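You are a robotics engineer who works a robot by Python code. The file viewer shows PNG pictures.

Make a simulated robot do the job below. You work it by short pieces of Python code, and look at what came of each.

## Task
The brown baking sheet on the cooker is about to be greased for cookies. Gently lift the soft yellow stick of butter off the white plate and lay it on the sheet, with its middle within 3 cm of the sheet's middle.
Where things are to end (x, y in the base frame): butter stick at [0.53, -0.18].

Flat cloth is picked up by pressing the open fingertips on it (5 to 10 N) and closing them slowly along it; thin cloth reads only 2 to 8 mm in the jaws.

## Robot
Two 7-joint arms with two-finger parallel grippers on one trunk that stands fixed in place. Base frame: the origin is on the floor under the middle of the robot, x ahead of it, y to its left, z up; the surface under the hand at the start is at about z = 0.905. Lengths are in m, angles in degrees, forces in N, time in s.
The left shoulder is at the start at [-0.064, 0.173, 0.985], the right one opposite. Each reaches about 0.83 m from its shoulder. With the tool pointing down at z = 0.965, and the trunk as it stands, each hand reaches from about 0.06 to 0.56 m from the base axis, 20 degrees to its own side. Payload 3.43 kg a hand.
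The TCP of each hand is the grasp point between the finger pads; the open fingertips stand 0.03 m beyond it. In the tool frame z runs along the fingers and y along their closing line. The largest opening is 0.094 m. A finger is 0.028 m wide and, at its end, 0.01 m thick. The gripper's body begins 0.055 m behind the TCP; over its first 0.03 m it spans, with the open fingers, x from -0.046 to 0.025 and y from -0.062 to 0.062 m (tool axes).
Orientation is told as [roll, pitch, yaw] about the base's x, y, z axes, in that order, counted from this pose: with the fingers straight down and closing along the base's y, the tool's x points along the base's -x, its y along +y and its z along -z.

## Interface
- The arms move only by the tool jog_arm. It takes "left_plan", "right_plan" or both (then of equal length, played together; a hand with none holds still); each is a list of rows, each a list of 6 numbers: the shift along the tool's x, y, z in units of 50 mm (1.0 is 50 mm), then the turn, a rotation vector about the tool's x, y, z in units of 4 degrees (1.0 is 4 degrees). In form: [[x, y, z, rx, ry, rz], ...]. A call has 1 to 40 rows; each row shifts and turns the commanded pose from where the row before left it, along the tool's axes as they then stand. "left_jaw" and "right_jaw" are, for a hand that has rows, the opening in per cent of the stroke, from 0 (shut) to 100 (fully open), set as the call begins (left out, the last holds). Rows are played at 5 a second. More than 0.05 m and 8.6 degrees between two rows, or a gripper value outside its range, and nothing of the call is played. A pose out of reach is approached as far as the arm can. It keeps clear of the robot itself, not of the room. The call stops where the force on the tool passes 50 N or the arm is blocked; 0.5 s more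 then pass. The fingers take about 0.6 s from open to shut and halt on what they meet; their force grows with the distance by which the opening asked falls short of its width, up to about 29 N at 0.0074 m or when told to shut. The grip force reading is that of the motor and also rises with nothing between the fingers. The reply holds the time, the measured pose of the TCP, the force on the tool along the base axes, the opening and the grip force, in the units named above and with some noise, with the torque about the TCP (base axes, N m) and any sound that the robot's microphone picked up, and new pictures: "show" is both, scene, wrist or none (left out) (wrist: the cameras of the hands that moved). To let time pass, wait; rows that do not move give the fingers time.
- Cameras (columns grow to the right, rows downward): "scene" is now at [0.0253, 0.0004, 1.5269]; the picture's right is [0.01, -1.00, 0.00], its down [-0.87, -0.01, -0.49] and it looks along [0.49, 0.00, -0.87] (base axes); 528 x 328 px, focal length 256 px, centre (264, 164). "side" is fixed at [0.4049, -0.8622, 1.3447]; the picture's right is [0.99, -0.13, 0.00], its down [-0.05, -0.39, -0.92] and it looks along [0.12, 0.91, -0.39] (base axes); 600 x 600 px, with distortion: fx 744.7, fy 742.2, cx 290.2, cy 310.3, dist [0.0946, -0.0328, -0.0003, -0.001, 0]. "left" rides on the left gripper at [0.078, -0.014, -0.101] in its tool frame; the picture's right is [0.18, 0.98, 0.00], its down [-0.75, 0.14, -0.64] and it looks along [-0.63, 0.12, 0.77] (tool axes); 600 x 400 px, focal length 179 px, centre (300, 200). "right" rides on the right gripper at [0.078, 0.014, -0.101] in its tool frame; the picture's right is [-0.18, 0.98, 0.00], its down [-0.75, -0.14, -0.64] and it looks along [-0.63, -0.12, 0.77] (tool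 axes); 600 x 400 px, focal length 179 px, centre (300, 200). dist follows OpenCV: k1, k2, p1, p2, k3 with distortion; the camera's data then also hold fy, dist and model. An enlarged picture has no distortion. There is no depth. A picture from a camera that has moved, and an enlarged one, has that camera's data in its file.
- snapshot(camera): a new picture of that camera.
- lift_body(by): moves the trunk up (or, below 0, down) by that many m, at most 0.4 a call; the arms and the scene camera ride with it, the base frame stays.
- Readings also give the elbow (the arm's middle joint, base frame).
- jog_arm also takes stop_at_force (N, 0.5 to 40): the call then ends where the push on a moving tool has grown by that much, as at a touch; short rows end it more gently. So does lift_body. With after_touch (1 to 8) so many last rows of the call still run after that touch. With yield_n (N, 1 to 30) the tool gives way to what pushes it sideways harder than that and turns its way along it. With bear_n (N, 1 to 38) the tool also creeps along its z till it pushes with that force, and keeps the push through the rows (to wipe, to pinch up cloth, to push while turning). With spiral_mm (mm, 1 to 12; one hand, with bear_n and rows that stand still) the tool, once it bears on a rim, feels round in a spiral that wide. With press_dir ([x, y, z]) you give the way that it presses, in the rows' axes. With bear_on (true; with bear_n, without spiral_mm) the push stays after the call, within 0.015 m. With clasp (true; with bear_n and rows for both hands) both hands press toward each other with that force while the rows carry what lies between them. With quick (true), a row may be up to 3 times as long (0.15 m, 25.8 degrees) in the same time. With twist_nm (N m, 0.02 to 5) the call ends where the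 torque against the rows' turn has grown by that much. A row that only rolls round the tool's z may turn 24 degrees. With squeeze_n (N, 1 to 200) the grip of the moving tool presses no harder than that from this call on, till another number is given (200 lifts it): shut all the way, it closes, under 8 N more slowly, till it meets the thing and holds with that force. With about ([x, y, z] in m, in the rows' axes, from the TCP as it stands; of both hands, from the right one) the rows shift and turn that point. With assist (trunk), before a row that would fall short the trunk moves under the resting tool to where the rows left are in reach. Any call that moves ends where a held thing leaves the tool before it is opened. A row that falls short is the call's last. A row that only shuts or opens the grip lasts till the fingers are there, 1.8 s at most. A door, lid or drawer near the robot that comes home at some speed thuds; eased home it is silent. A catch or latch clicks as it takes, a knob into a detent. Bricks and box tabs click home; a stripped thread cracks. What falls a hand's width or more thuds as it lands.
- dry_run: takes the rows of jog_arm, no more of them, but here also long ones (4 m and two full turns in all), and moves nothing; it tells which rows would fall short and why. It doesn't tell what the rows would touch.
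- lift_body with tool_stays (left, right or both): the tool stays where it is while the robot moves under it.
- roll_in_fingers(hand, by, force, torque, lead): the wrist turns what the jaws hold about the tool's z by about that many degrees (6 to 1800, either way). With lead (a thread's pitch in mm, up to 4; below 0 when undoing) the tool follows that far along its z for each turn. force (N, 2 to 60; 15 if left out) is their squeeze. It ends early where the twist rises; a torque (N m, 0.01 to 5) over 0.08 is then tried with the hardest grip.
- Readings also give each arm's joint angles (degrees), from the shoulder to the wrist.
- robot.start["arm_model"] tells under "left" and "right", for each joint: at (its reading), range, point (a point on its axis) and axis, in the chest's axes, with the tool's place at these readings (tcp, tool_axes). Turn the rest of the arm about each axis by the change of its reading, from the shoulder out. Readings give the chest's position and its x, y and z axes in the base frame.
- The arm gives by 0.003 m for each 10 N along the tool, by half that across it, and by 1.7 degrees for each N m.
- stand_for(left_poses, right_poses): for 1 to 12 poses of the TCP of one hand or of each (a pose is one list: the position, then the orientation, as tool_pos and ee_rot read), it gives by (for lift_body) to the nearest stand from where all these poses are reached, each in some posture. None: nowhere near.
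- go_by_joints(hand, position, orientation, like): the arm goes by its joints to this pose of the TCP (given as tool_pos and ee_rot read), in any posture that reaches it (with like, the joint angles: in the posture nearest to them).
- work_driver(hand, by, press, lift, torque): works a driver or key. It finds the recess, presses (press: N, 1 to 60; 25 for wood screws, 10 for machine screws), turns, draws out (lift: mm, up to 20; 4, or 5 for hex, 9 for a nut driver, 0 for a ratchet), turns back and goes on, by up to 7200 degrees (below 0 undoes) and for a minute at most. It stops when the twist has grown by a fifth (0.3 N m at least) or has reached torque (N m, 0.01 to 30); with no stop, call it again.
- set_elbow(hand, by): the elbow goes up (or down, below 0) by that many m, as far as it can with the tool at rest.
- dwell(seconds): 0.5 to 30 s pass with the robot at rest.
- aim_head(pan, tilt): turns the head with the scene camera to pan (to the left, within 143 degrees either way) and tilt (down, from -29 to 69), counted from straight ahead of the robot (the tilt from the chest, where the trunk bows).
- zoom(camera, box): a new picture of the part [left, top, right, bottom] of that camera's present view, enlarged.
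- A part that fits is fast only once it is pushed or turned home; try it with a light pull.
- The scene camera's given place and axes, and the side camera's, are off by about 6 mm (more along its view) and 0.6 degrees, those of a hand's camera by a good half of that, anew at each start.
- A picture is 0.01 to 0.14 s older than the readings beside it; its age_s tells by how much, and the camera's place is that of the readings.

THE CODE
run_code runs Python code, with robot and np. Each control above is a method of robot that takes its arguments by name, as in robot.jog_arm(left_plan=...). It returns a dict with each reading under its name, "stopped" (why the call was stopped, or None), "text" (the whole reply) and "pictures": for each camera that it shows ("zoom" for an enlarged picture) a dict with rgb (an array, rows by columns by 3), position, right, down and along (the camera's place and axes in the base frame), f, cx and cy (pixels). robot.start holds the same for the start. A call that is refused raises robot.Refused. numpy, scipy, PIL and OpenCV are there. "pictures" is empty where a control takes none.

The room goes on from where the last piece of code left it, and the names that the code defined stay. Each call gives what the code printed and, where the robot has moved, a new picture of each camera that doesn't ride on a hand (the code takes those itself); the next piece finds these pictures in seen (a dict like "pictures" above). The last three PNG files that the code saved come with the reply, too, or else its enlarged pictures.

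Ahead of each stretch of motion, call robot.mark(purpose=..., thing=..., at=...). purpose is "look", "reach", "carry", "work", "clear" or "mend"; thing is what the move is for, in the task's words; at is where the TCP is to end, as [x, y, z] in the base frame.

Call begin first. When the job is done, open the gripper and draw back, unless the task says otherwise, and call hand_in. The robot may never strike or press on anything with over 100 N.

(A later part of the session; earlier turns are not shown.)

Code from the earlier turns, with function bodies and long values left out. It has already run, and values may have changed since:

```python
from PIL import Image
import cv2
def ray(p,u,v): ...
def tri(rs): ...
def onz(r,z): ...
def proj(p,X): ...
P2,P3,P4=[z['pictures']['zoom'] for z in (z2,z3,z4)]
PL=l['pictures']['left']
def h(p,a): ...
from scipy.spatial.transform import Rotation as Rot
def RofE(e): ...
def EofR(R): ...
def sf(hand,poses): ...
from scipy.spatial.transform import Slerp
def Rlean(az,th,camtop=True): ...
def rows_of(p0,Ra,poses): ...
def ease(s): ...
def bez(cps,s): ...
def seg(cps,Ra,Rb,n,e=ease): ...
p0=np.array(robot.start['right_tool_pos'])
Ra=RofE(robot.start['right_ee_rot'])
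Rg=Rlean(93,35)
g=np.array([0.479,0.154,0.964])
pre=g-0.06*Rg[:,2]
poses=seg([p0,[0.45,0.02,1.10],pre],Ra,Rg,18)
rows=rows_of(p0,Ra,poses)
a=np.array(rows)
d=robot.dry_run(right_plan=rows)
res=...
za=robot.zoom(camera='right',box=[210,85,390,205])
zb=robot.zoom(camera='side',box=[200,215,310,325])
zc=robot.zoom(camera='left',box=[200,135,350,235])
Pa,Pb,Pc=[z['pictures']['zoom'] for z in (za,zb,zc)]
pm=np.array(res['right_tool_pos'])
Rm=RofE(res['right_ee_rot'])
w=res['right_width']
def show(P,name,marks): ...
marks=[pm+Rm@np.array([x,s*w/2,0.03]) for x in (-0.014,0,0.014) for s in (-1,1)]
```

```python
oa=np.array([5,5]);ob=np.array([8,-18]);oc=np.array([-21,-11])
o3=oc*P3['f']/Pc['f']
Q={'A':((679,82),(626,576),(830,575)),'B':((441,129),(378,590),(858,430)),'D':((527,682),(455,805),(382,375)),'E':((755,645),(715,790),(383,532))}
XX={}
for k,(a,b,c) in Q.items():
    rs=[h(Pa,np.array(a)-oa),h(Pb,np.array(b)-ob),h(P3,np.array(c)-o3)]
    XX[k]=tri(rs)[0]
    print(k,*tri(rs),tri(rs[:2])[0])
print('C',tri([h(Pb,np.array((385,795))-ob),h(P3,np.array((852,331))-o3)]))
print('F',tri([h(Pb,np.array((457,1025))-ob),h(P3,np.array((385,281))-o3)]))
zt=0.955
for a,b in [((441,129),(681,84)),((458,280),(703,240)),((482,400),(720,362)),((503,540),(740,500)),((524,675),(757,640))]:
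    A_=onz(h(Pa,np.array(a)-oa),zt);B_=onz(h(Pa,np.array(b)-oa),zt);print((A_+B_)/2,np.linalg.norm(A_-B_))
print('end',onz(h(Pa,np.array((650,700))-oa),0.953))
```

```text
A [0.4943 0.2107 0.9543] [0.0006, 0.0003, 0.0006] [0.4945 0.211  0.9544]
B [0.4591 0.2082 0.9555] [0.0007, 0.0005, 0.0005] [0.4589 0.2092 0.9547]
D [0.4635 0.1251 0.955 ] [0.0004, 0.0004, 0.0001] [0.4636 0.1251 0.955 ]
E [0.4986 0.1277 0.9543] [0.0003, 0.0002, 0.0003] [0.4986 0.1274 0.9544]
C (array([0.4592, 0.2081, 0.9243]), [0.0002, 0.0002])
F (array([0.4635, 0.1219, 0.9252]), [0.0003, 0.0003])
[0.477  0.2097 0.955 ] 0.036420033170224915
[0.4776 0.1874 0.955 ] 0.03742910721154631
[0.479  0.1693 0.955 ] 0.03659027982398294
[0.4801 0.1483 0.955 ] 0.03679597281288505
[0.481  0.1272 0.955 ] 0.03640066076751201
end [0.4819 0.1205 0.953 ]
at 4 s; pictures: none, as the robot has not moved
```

```python
g=np.array([0.4795,0.1555,0.9618])
rows=rows_of(pre,Rg,seg([pre,g],Rg,Rg,6))
robot.mark(purpose='reach',thing='butter stick',at=[float(x) for x in g])
def brief(r): print(r['stopped'],{k:v for k,v in r.items() if k.startswith('right_') or k=='time' or 'sound' in k})
res=robot.jog_arm(right_plan=rows);brief(res)
if res['stopped'] is None and np.linalg.norm(res['right_ft_force'])<2.5:
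    res=robot.jog_arm(right_plan=[[0]*6],right_jaw=0,squeeze_n=3);print(res['text'])
za=robot.zoom(camera='right',box=[210,85,390,205])
zc=robot.zoom(camera='left',box=[200,135,350,235])
show(za['pictures']['zoom'],'a.png',[]);show(zc['pictures']['zoom'],'c.png',[])
```

```text
None {'time': 5.8, 'right_tool_pos': [0.4794, 0.1557, 0.9629], 'right_ee_rot': [0.1, 35.1, -86.9], 'right_ft_force': [-0.5, 0.7, 0.5], 'right_ft_torque': [0.0, 0.02, -0.05], 'right_width': 0.0597, 'right_grasp_force': 0.2, 'right_joint angles': [-26.6, 57.2, 4.6, 40.1, 7.1, 70.5, 110.0], 'right_elbow': [0.2197, -0.0993, 1.1229]}
time: 7.5
left_tool_pos: [0.3254, 0.1614, 1.1587]
left_ee_rot: [-0.1, 0.0, 0.1]
left_ft_force: [0.2, -0.2, 0.1]
left_mean force: [-0.15, 0.03, 0.08]
left_ft_torque: [-0.02, -0.01, 0.04]
left_width: 0.0938
left_grasp_force: 0.1
left_joint angles: [-25.8, 7.6, 0.6, 71.7, -22.4, 100.6, 20.6]
left_elbow: [0.0537, 0.2502, 1.2767]
right_tool_pos: [0.4793, 0.1558, 0.963]
right_ee_rot: [0.2, 35.0, -86.8]
right_ft_force: [0.3, 0.4, 0.4]
right_mean force: [-0.04, -0.13, -0.26]
right_ft_torque: [-0.02, 0.0, -0.02]
right_width: 0.0376
right_grasp_force: 2.8
right_joint angles: [-26.6, 57.2, 4.6, 40.1, 7.0, 70.4, 110.0]
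right_elbow: [0.2197, -0.0993, 1.1229]
right joints allow a turn about the tool's z of: [70.0, -300.0]
trunk travel left (down, up): [-0.263, 0.073]
chest position: [-0.0934, -0.0001, 0.9887]
chest axes: [[0.9878, 0.0, -0.1558], [0.0, 1.0, 0.0], [0.1558, 0.0, 0.9878]]
head pan, tilt: [0.3, 60.3]
at 8 s; pictures: scene, side, a.png, c.png
```

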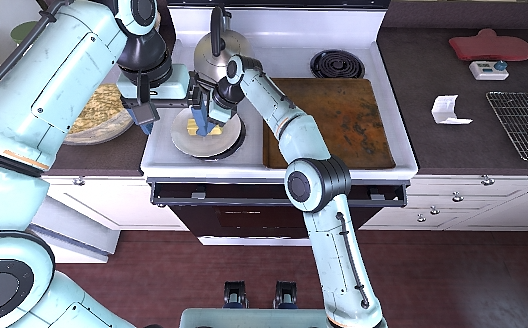

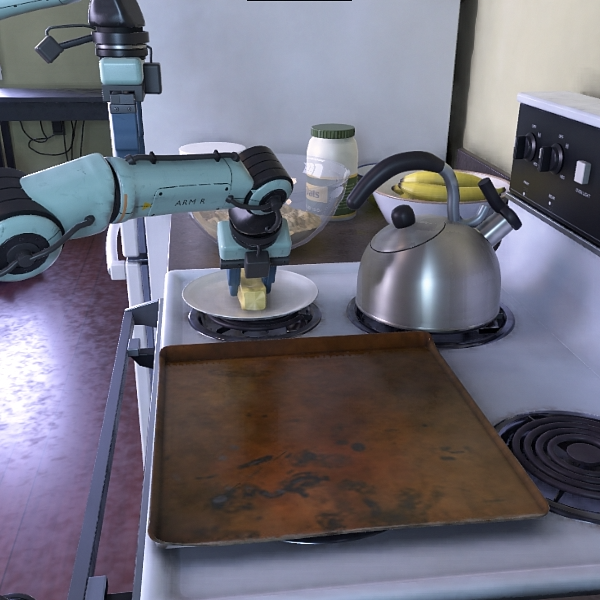

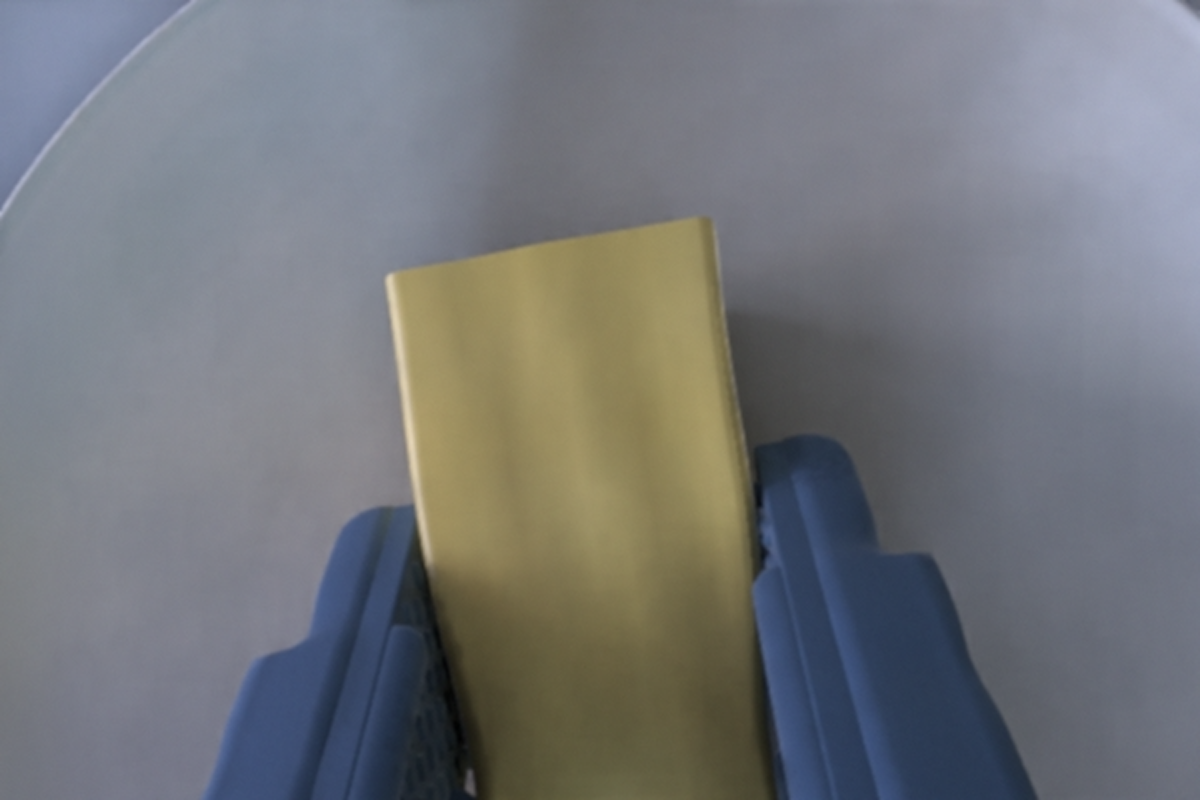

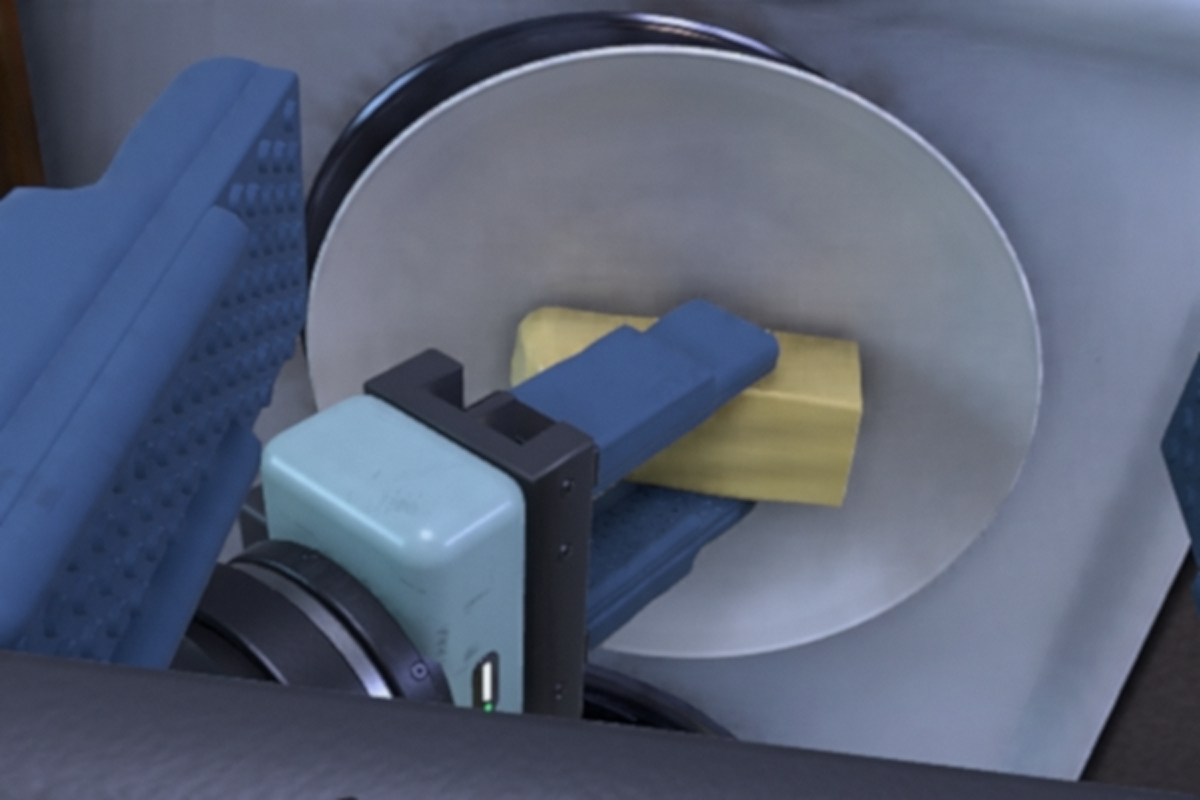

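```python
Rp=Rlean(60,35)
off=Rg.T@(np.array([0.4792,0.165,0.9392])-np.array([0.4793,0.1558,0.963]))
pl=np.array([0.53,-0.18,0.916+0.0156])-Rp@off
print(pl)
up=g+[0,-0.003,0.03]
robot.mark(purpose='carry',thing='butter stick',at=[float(x) for x in pl])
res=robot.jog_arm(right_plan=rows_of(g,Rg,seg([g,up],Rg,Rg,4)));brief(res)
za=robot.zoom(camera='right',box=[210,85,390,205])
zc=robot.zoom(camera='left',box=[200,135,350,235])
show(za['pictures']['zoom'],'a.png',[]);show(zc['pictures']['zoom'],'c.png',[])
```

```text
[ 0.5251 -0.1878  0.9554]
None {'time': 8.9, 'right_tool_pos': [0.4796, 0.1552, 0.9915], 'right_ee_rot': [-0.2, 35.1, -87.1], 'right_ft_force': [-0.4, 0.2, -0.7], 'right_ft_torque': [-0.03, -0.01, -0.02], 'right_width': 0.0341, 'right_grasp_force': 5.2, 'right_joint angles': [-27.7, 57.9, 4.2, 33.4, 6.9, 76.5, 111.9], 'right_elbow': [0.2193, -0.0932, 1.1206]}
at 9 s; pictures: scene, side, a.png, c.png
```

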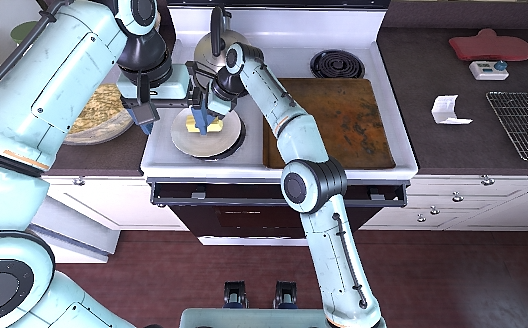

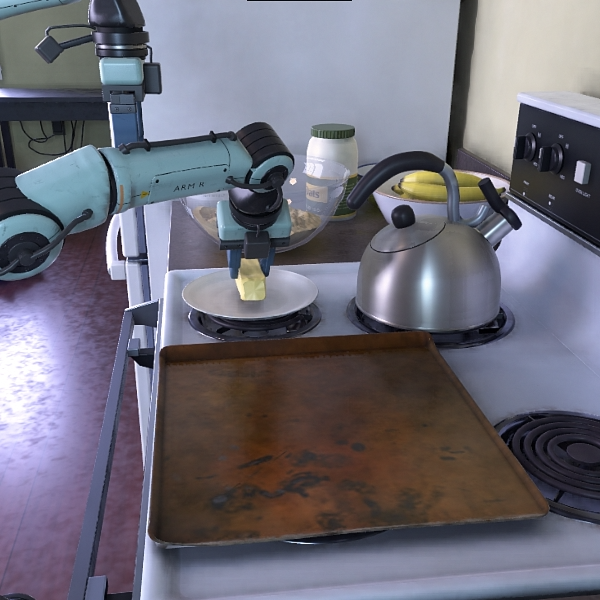

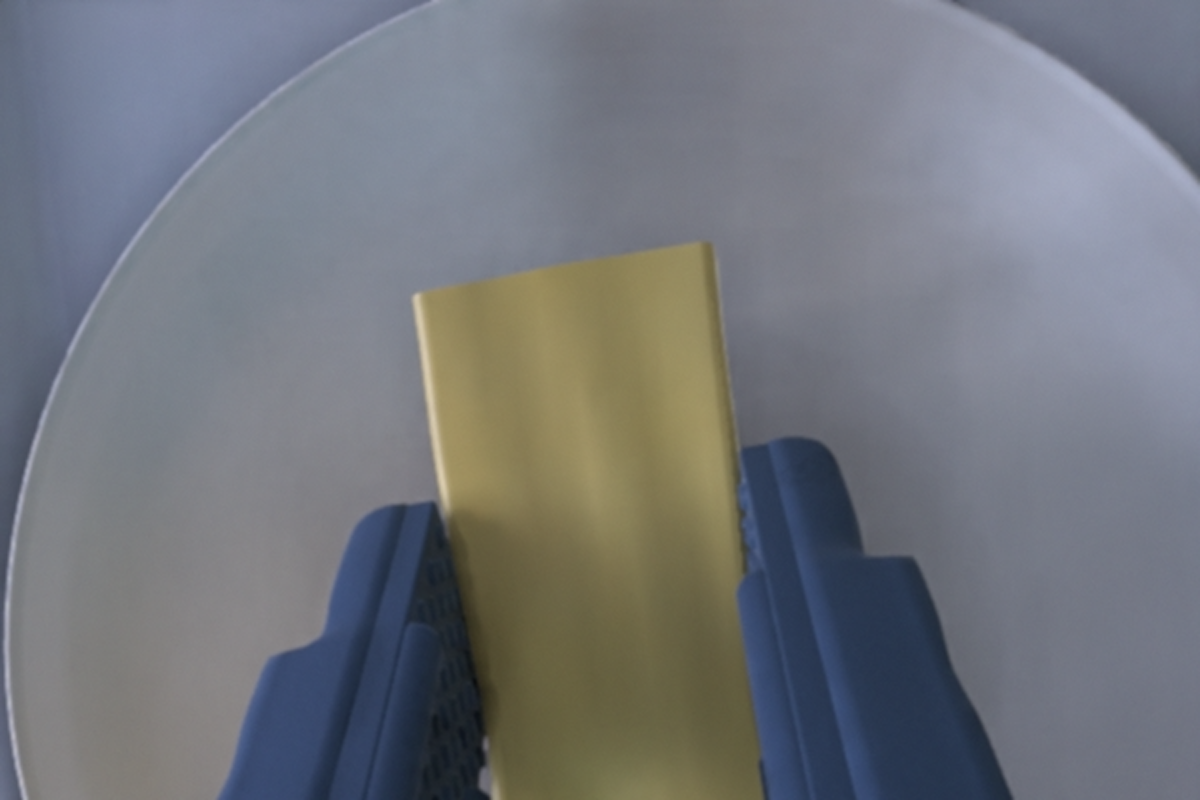

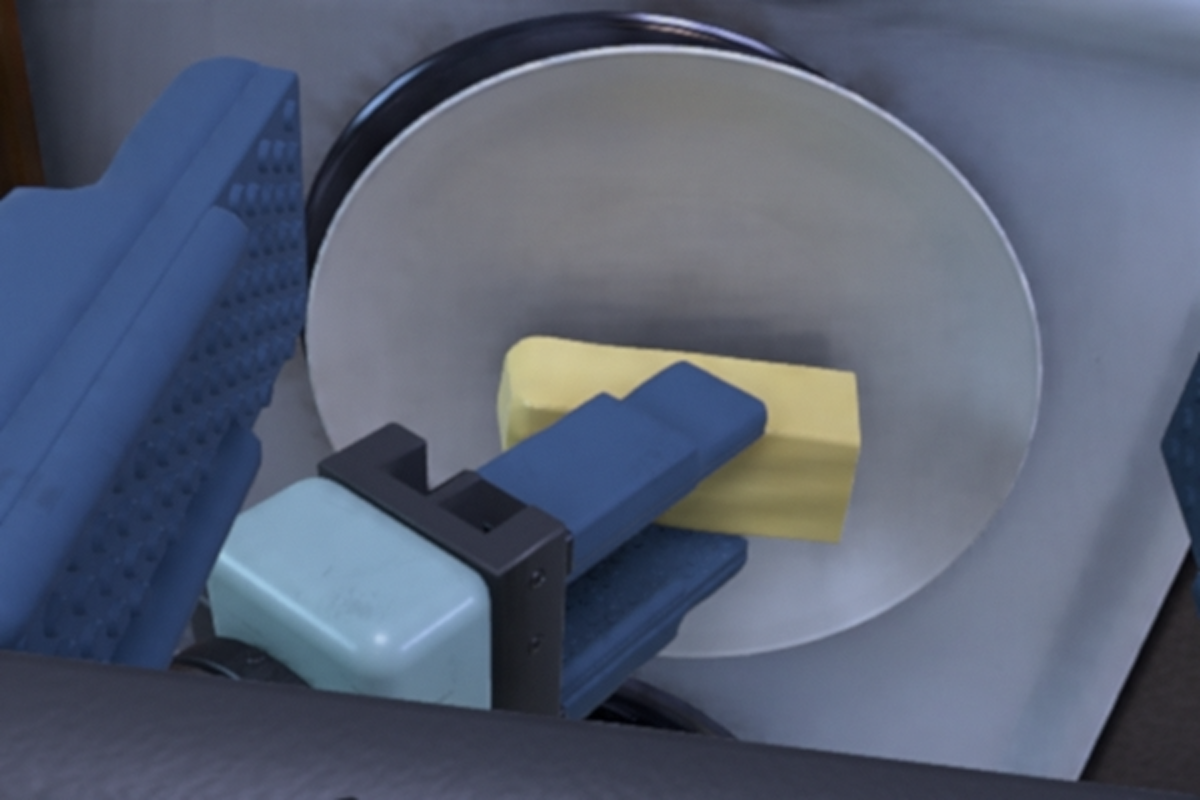

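```python
Pa2=za['pictures']['zoom'];Pc2=zc['pictures']['zoom']
print('A',tri([h(Pa2,np.array((711,242))-oa),h(Pc2,np.array((840,542))-oc)]))
print('B',tri([h(Pa2,np.array((415,295))-oa),h(Pc2,np.array((860,442))-oc)]))
zb=robot.zoom(camera='side',box=[200,215,310,325])
za=robot.zoom(camera='right',box=[210,85,390,205])
zs=robot.zoom(camera='scene',box=[160,100,248,155])
show(zb['pictures']['zoom'],'b.png',[]);show(za['pictures']['zoom'],'a.png',[]);show(zs['pictures']['zoom'],'s.png',[])
print(za['text'])
```

```text
A (array([0.4951, 0.2099, 0.9686]), [0.0006, 0.0006])
B (array([0.4591, 0.2075, 0.9712]), [0.0008, 0.0008])
3.33 times; it has an f, cx and cy of its own
at 9 s; pictures: b.png, a.png, s.png
```

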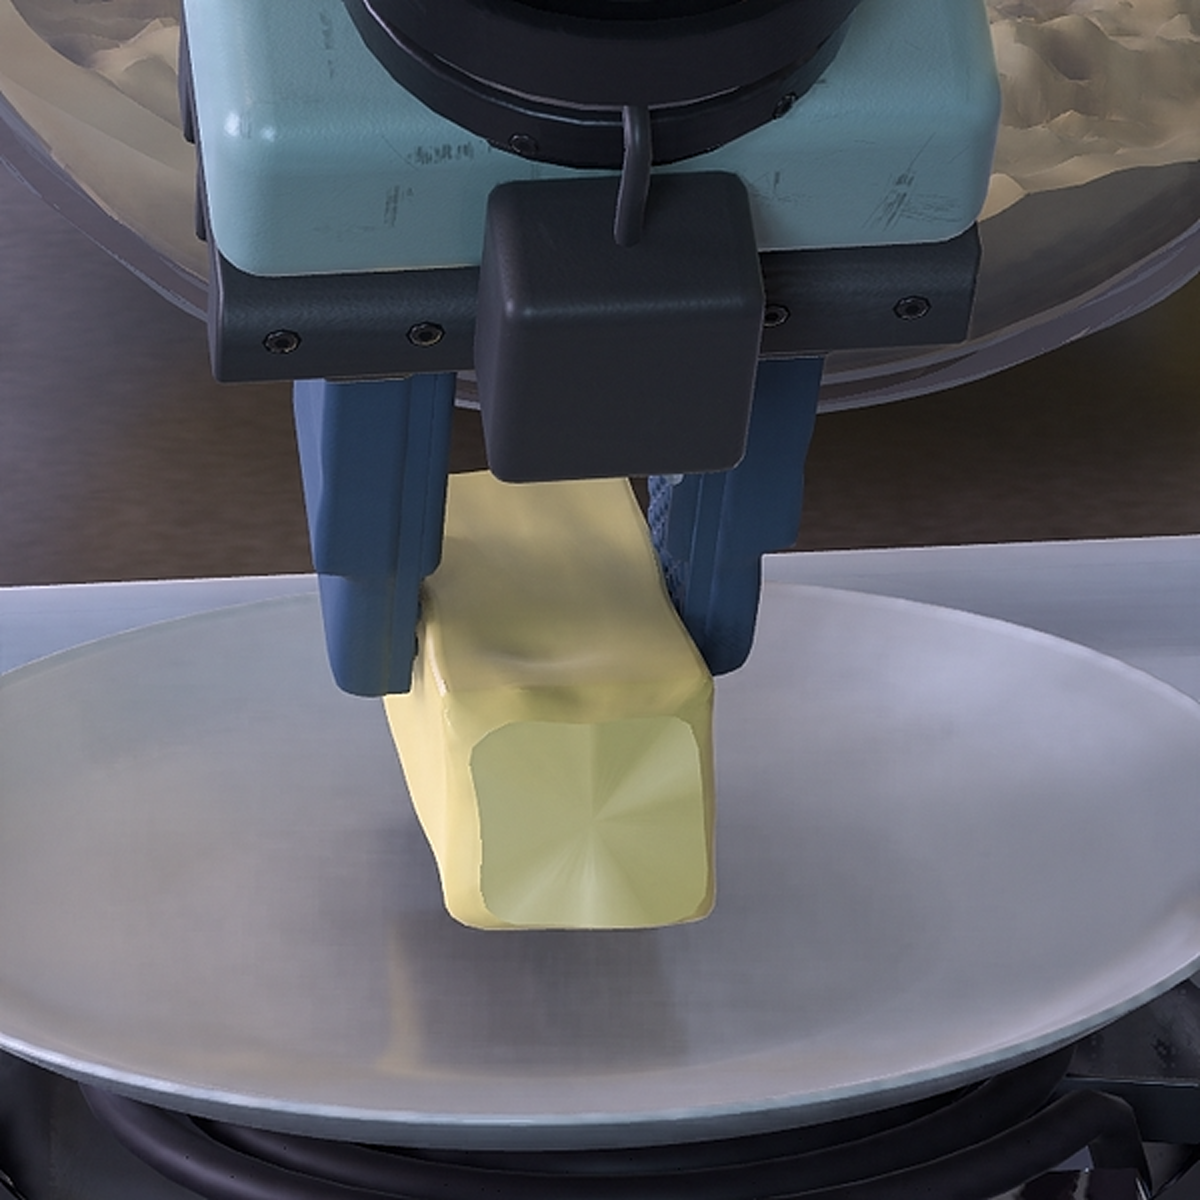

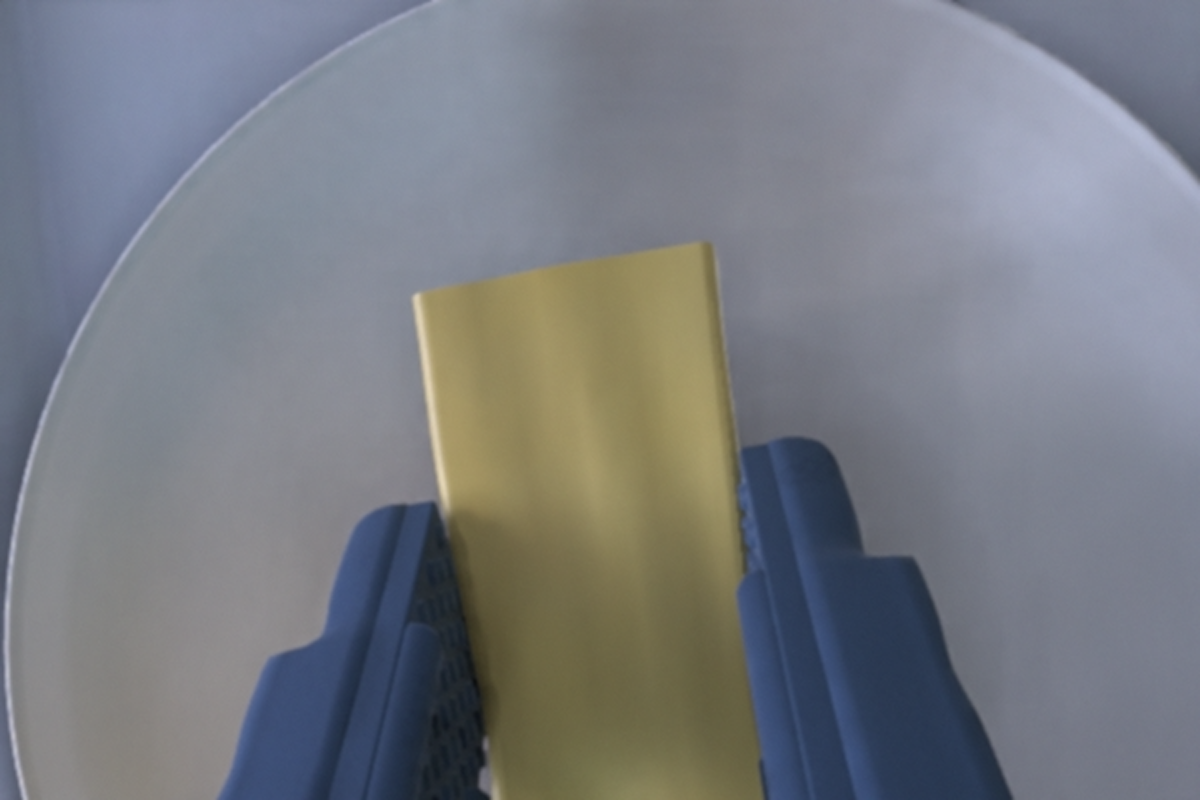

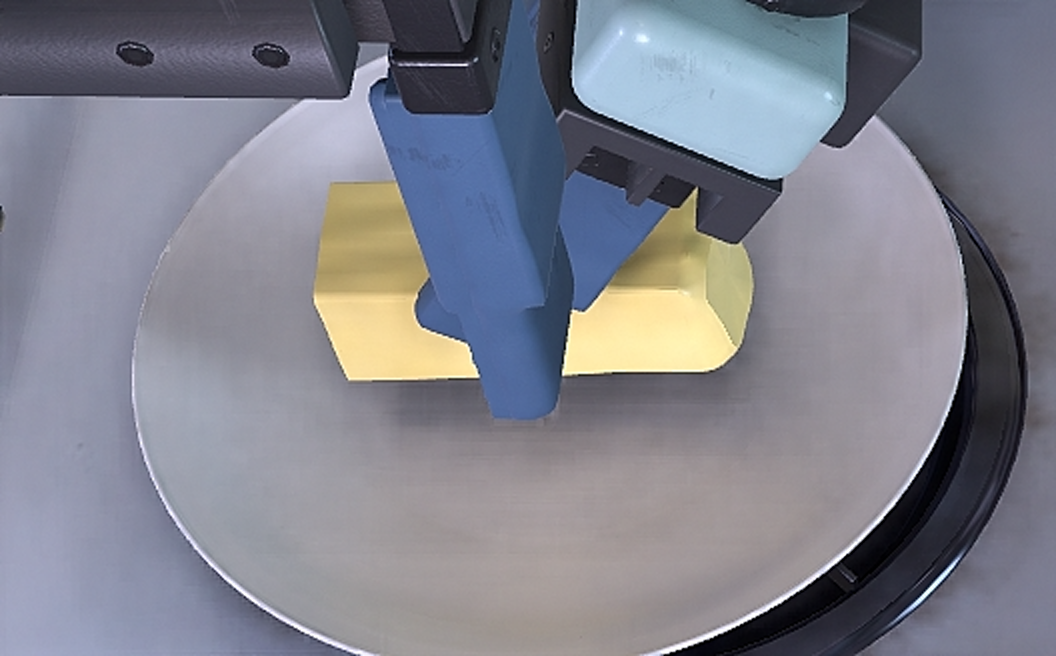

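```python
res=robot.dwell(seconds=0.8);brief(res)
za2=robot.zoom(camera='right',box=[210,85,390,205])
def mask(P):
    im=P['rgb'].astype(float);im=cv2.GaussianBlur(im,(0,0),1)
    return ((im[...,0]+im[...,1])/2-im[...,2])>18
def stats(P):
    m=mask(P);n,lab,st,c=cv2.connectedComponentsWithStats(m.astype(np.uint8));i=lab[250,300];return st[i],c[i]
print(stats(Pa2),stats(za['pictures']['zoom']),stats(za2['pictures']['zoom']))
zc=robot.zoom(camera='left',box=[200,135,350,235])
show(za2['pictures']['zoom'],'a.png',[]);show(zc['pictures']['zoom'],'c.png',[])
```

```text
None {'time': 9.7, 'right_tool_pos': [0.4797, 0.1552, 0.9915], 'right_ee_rot': [-0.2, 35.1, -87.1], 'right_ft_force': [0.0, 0.1, -2.0], 'right_mean force': [-0.01, -0.18, -1.15], 'right_ft_torque': [-0.03, -0.01, 0.01], 'right_width': 0.034, 'right_grasp_force': 5.3, 'right_joint angles': [-27.7, 58.0, 4.2, 33.3, 6.9, 76.5, 111.8], 'right_elbow': [0.2193, -0.0932, 1.1206]}
(array([  207,   121,   174,   279, 38123], dtype=int32), array([297.7352, 261.4943])) (array([  207,   121,   174,   279, 38178], dtype=int32), array([297.7116, 261.4878])) (array([  206,   122,   175,   278, 38034], dtype=int32), array([297.3222, 261.7124]))
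at 10 s; pictures: scene, side, a.png, c.png
```

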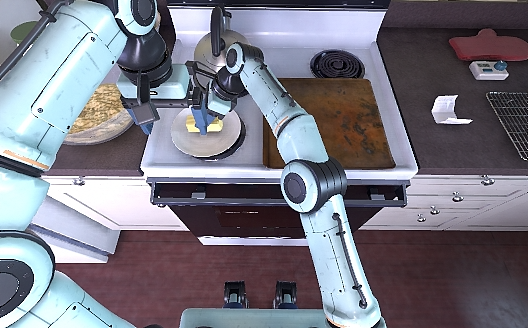

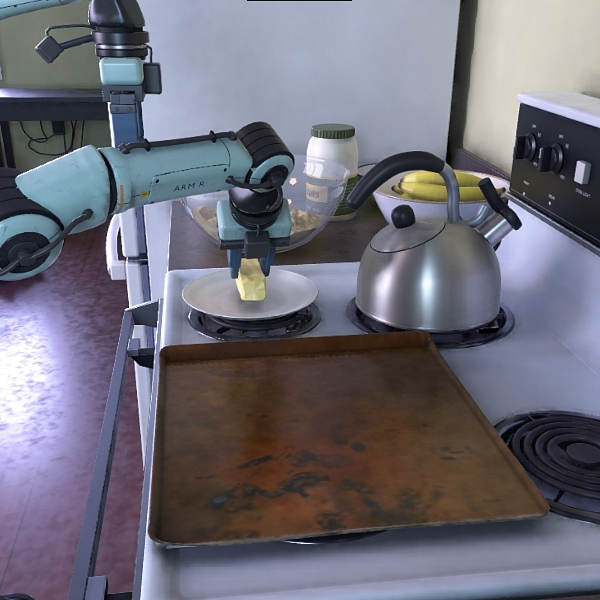

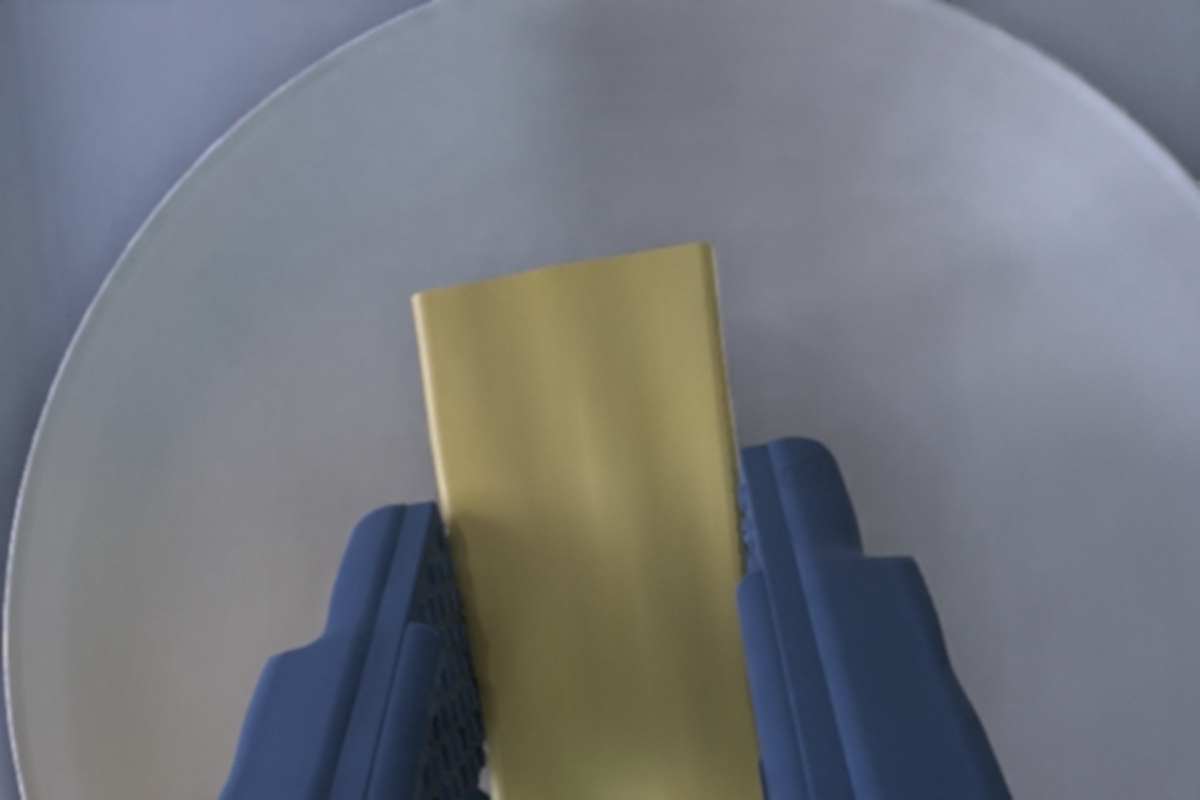

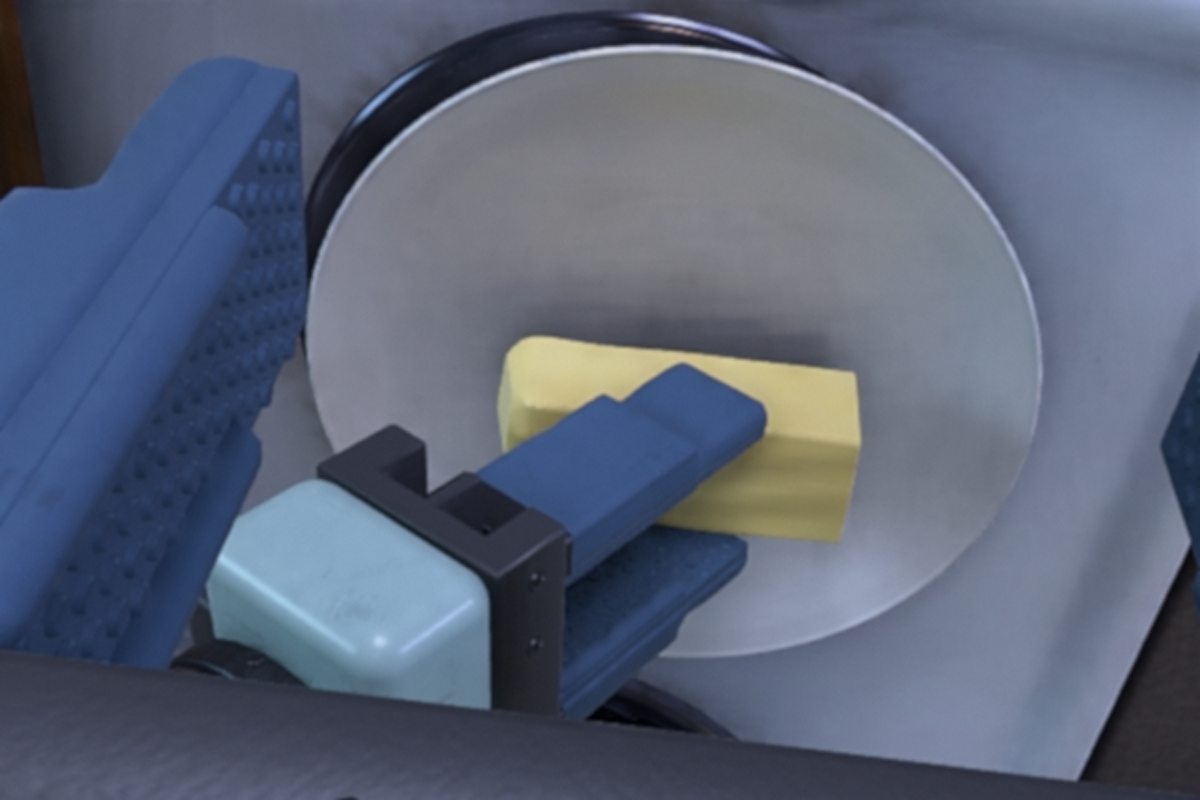

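```python
off=Rg.T@(np.array([0.4795,0.1645,0.9545])-np.array([0.4797,0.1552,0.9915]))
pl=np.array([0.53,-0.18,0.916+0.0156])-Rp@off
hov=pl+[0,0,0.012]
poses=seg([up,up+[0,-0.02,0.06],[0.522,-0.175,1.025],hov],Rg,Rp,19)
print(np.array([p for p,_ in poses]))
rows=rows_of(up,Rg,poses)
d=robot.dry_run(right_plan=rows);print(d['text'])
if d['text'].startswith('every'):
    robot.mark(purpose='carry',thing='butter stick',at=[float(x) for x in pl])
    res=robot.jog_arm(right_plan=rows);brief(res)
    za3=robot.zoom(camera='right',box=[210,85,390,205]);print(stats(za3['pictures']['zoom']))
    zb3=robot.zoom(camera='side',box=[260,330,380,450])
    u=proj(PL,[0.53,-0.18,0.94]);print(u)
    zc3=robot.zoom(camera='left',box=[int(u[0])-50,int(u[1])-33,int(u[0])+50,int(u[1])+34])
    show(za3['pictures']['zoom'],'a.png',[]);show(zb3['pictures']['zoom'],'b.png',[]);show(zc3['pictures']['zoom'],'c.png',[])
```

```text
[[ 0.4795  0.152   0.9932]
 [ 0.4796  0.1498  0.9971]
 [ 0.48    0.1448  1.0027]
 [ 0.481   0.1352  1.0091]
 [ 0.4828  0.1198  1.0153]
 [ 0.4855  0.0979  1.0207]
 [ 0.4892  0.0696  1.0245]
 [ 0.4936  0.0359  1.0264]
 [ 0.4985 -0.0012  1.0262]
 [ 0.5037 -0.0395  1.024 ]
 [ 0.5088 -0.0763  1.02  ]
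 [ 0.5135 -0.1095  1.0145]
 [ 0.5174 -0.1371  1.0082]
 [ 0.5205 -0.1583  1.0015]
 [ 0.5226 -0.1728  0.995 ]
 [ 0.524  -0.1815  0.9893]
 [ 0.5247 -0.1859  0.9847]
 [ 0.525  -0.1875  0.9817]
 [ 0.5251 -0.1879  0.9806]]
every row is in reach
None {'time': 13.9, 'right_tool_pos': [0.5251, -0.1883, 0.98], 'right_ee_rot': [0.0, 35.1, -120.1], 'right_ft_force': [0.5, -0.4, -0.2], 'right_ft_torque': [-0.02, 0.0, 0.02], 'right_width': 0.034, 'right_grasp_force': 5.0, 'right_joint angles': [1.1, 31.9, -3.2, 62.2, 16.9, 62.7, 104.9], 'right_elbow': [0.1679, -0.2673, 1.1877]}
(array([   203,      0,    397,    400, 119500], dtype=int32), array([421.8349, 191.3505]))
[126.1572 182.5887]
at 14 s; pictures: scene, side, a.png, b.png, c.png
```

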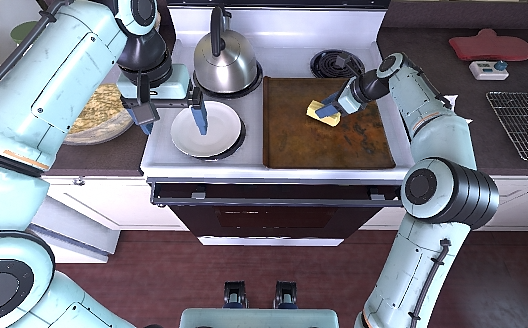

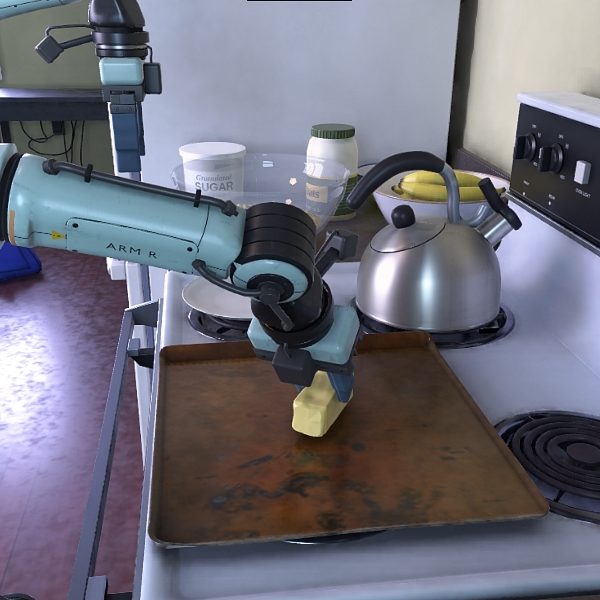

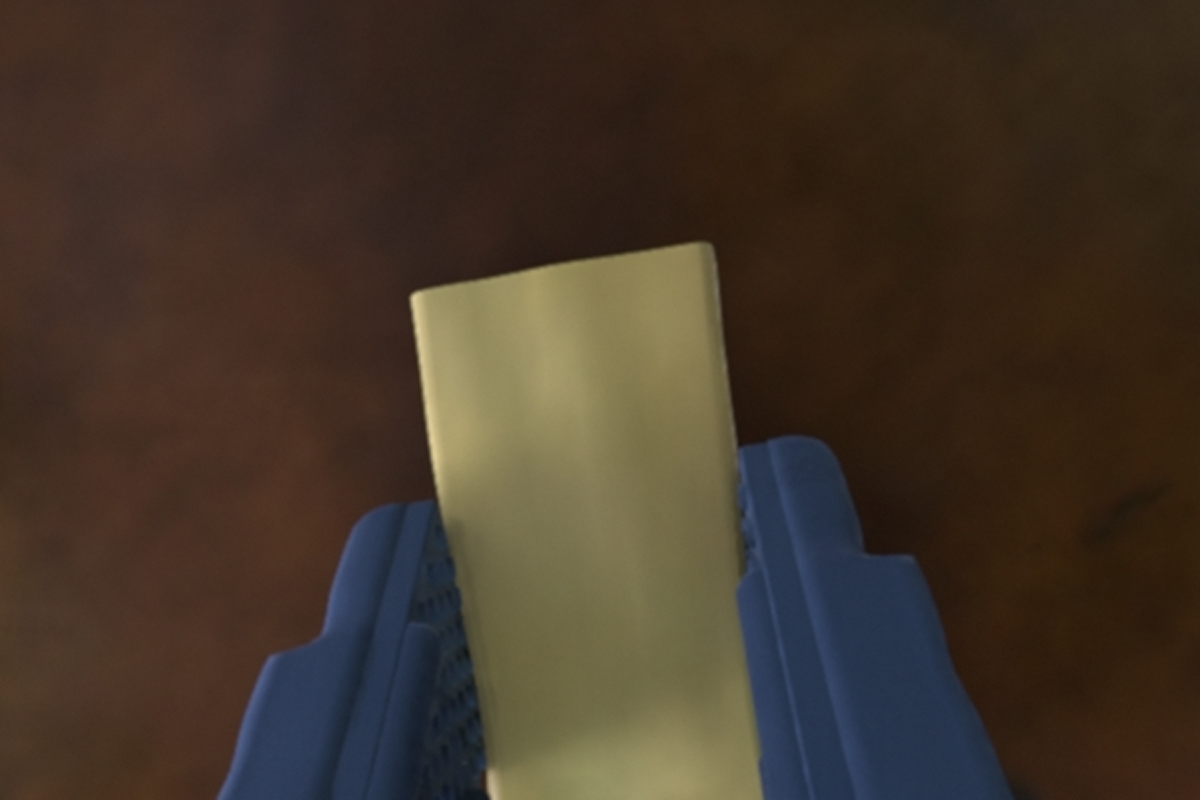

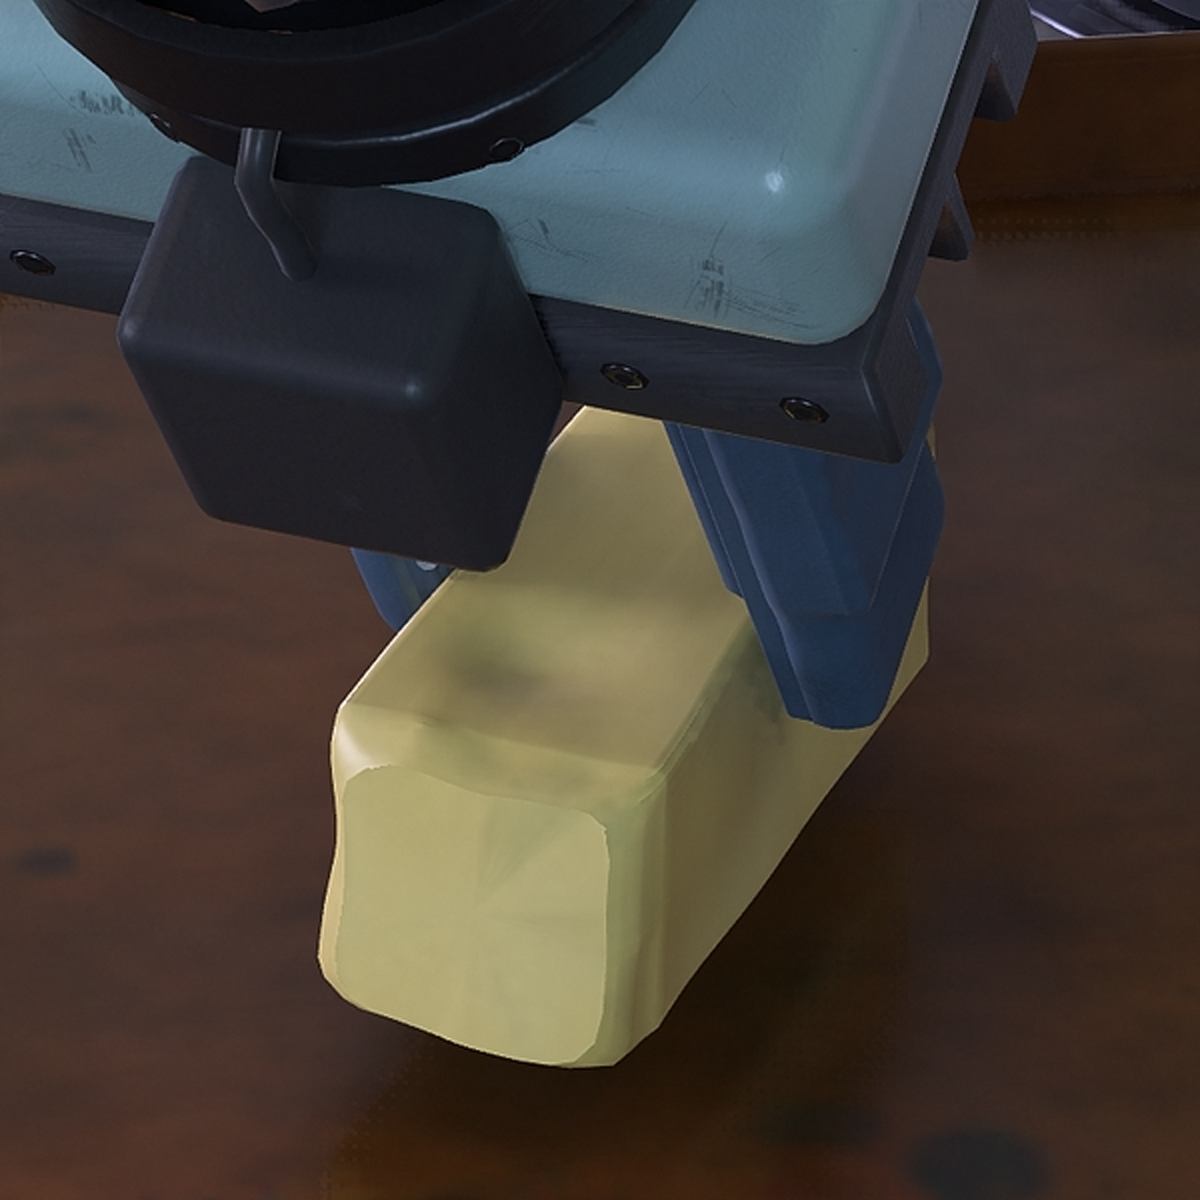

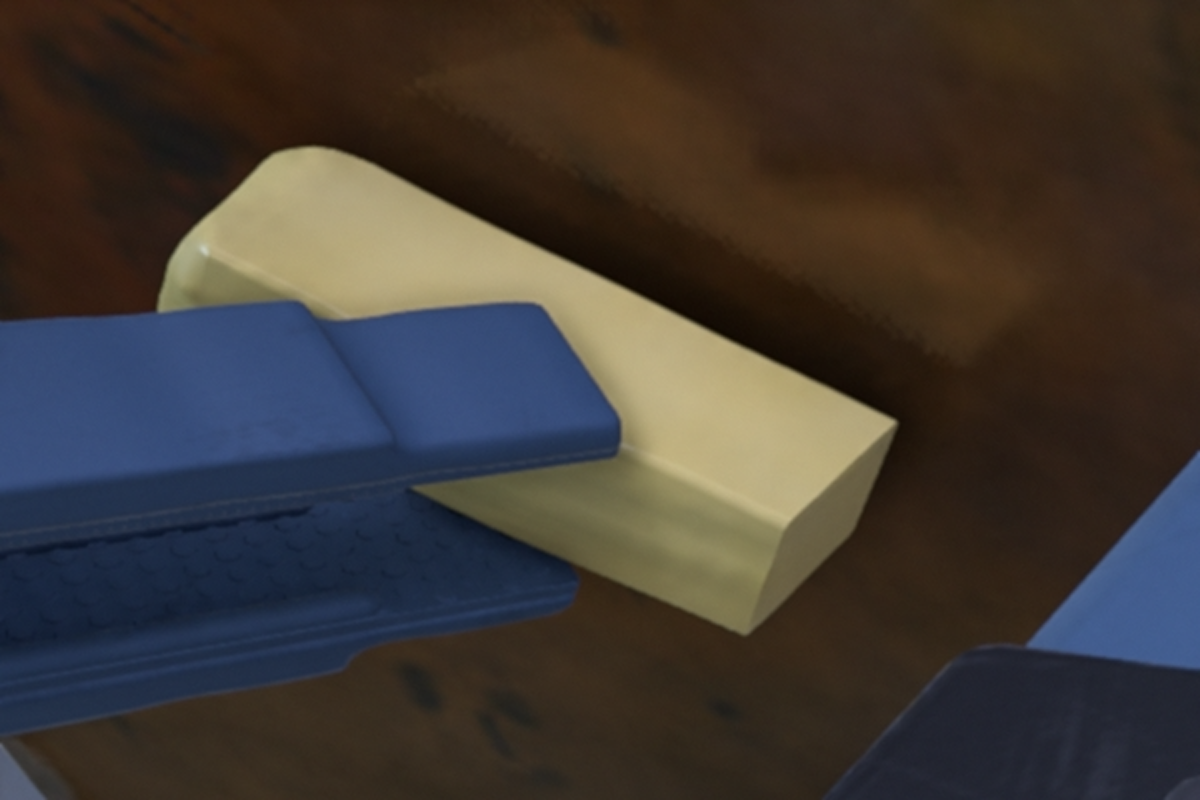

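```python
steps=np.cumsum([3,3,2.5,1.5,1,1,1,1,1,1,1])/1000
rows=rows_of(hov,Rp,[(hov-[0,0,s],Rp) for s in steps])
robot.mark(purpose='carry',thing='butter stick',at=[float(x) for x in pl])
res=robot.jog_arm(right_plan=rows,stop_at_force=1.5);brief(res)
zb3=robot.zoom(camera='side',box=[260,340,380,460])
zc3=robot.zoom(camera='left',box=[int(u[0])-50,int(u[1])-33,int(u[0])+50,int(u[1])+34])
show(zb3['pictures']['zoom'],'b.png',[]);show(zc3['pictures']['zoom'],'c.png',[])
```

```text
stopped in row 7 (right hand): the force on the tool changed by as much as was asked; the commanded pose now lies on the row's line, as far along as the tool got {'time': 15.8, 'right_tool_pos': [0.526, -0.1885, 0.9712], 'right_ee_rot': [0.0, 35.1, -120.1], 'right_ft_force': [-0.4, -0.3, 1.4], 'right_ft_torque': [0.01, -0.02, 0.04], 'right_width': 0.034, 'right_grasp_force': 4.8, 'right_joint angles': [1.5, 32.2, -3.1, 63.4, 17.3, 61.3, 104.1], 'right_elbow': [0.1698, -0.2674, 1.1862]}
at 16 s; pictures: scene, side, b.png, c.png
```

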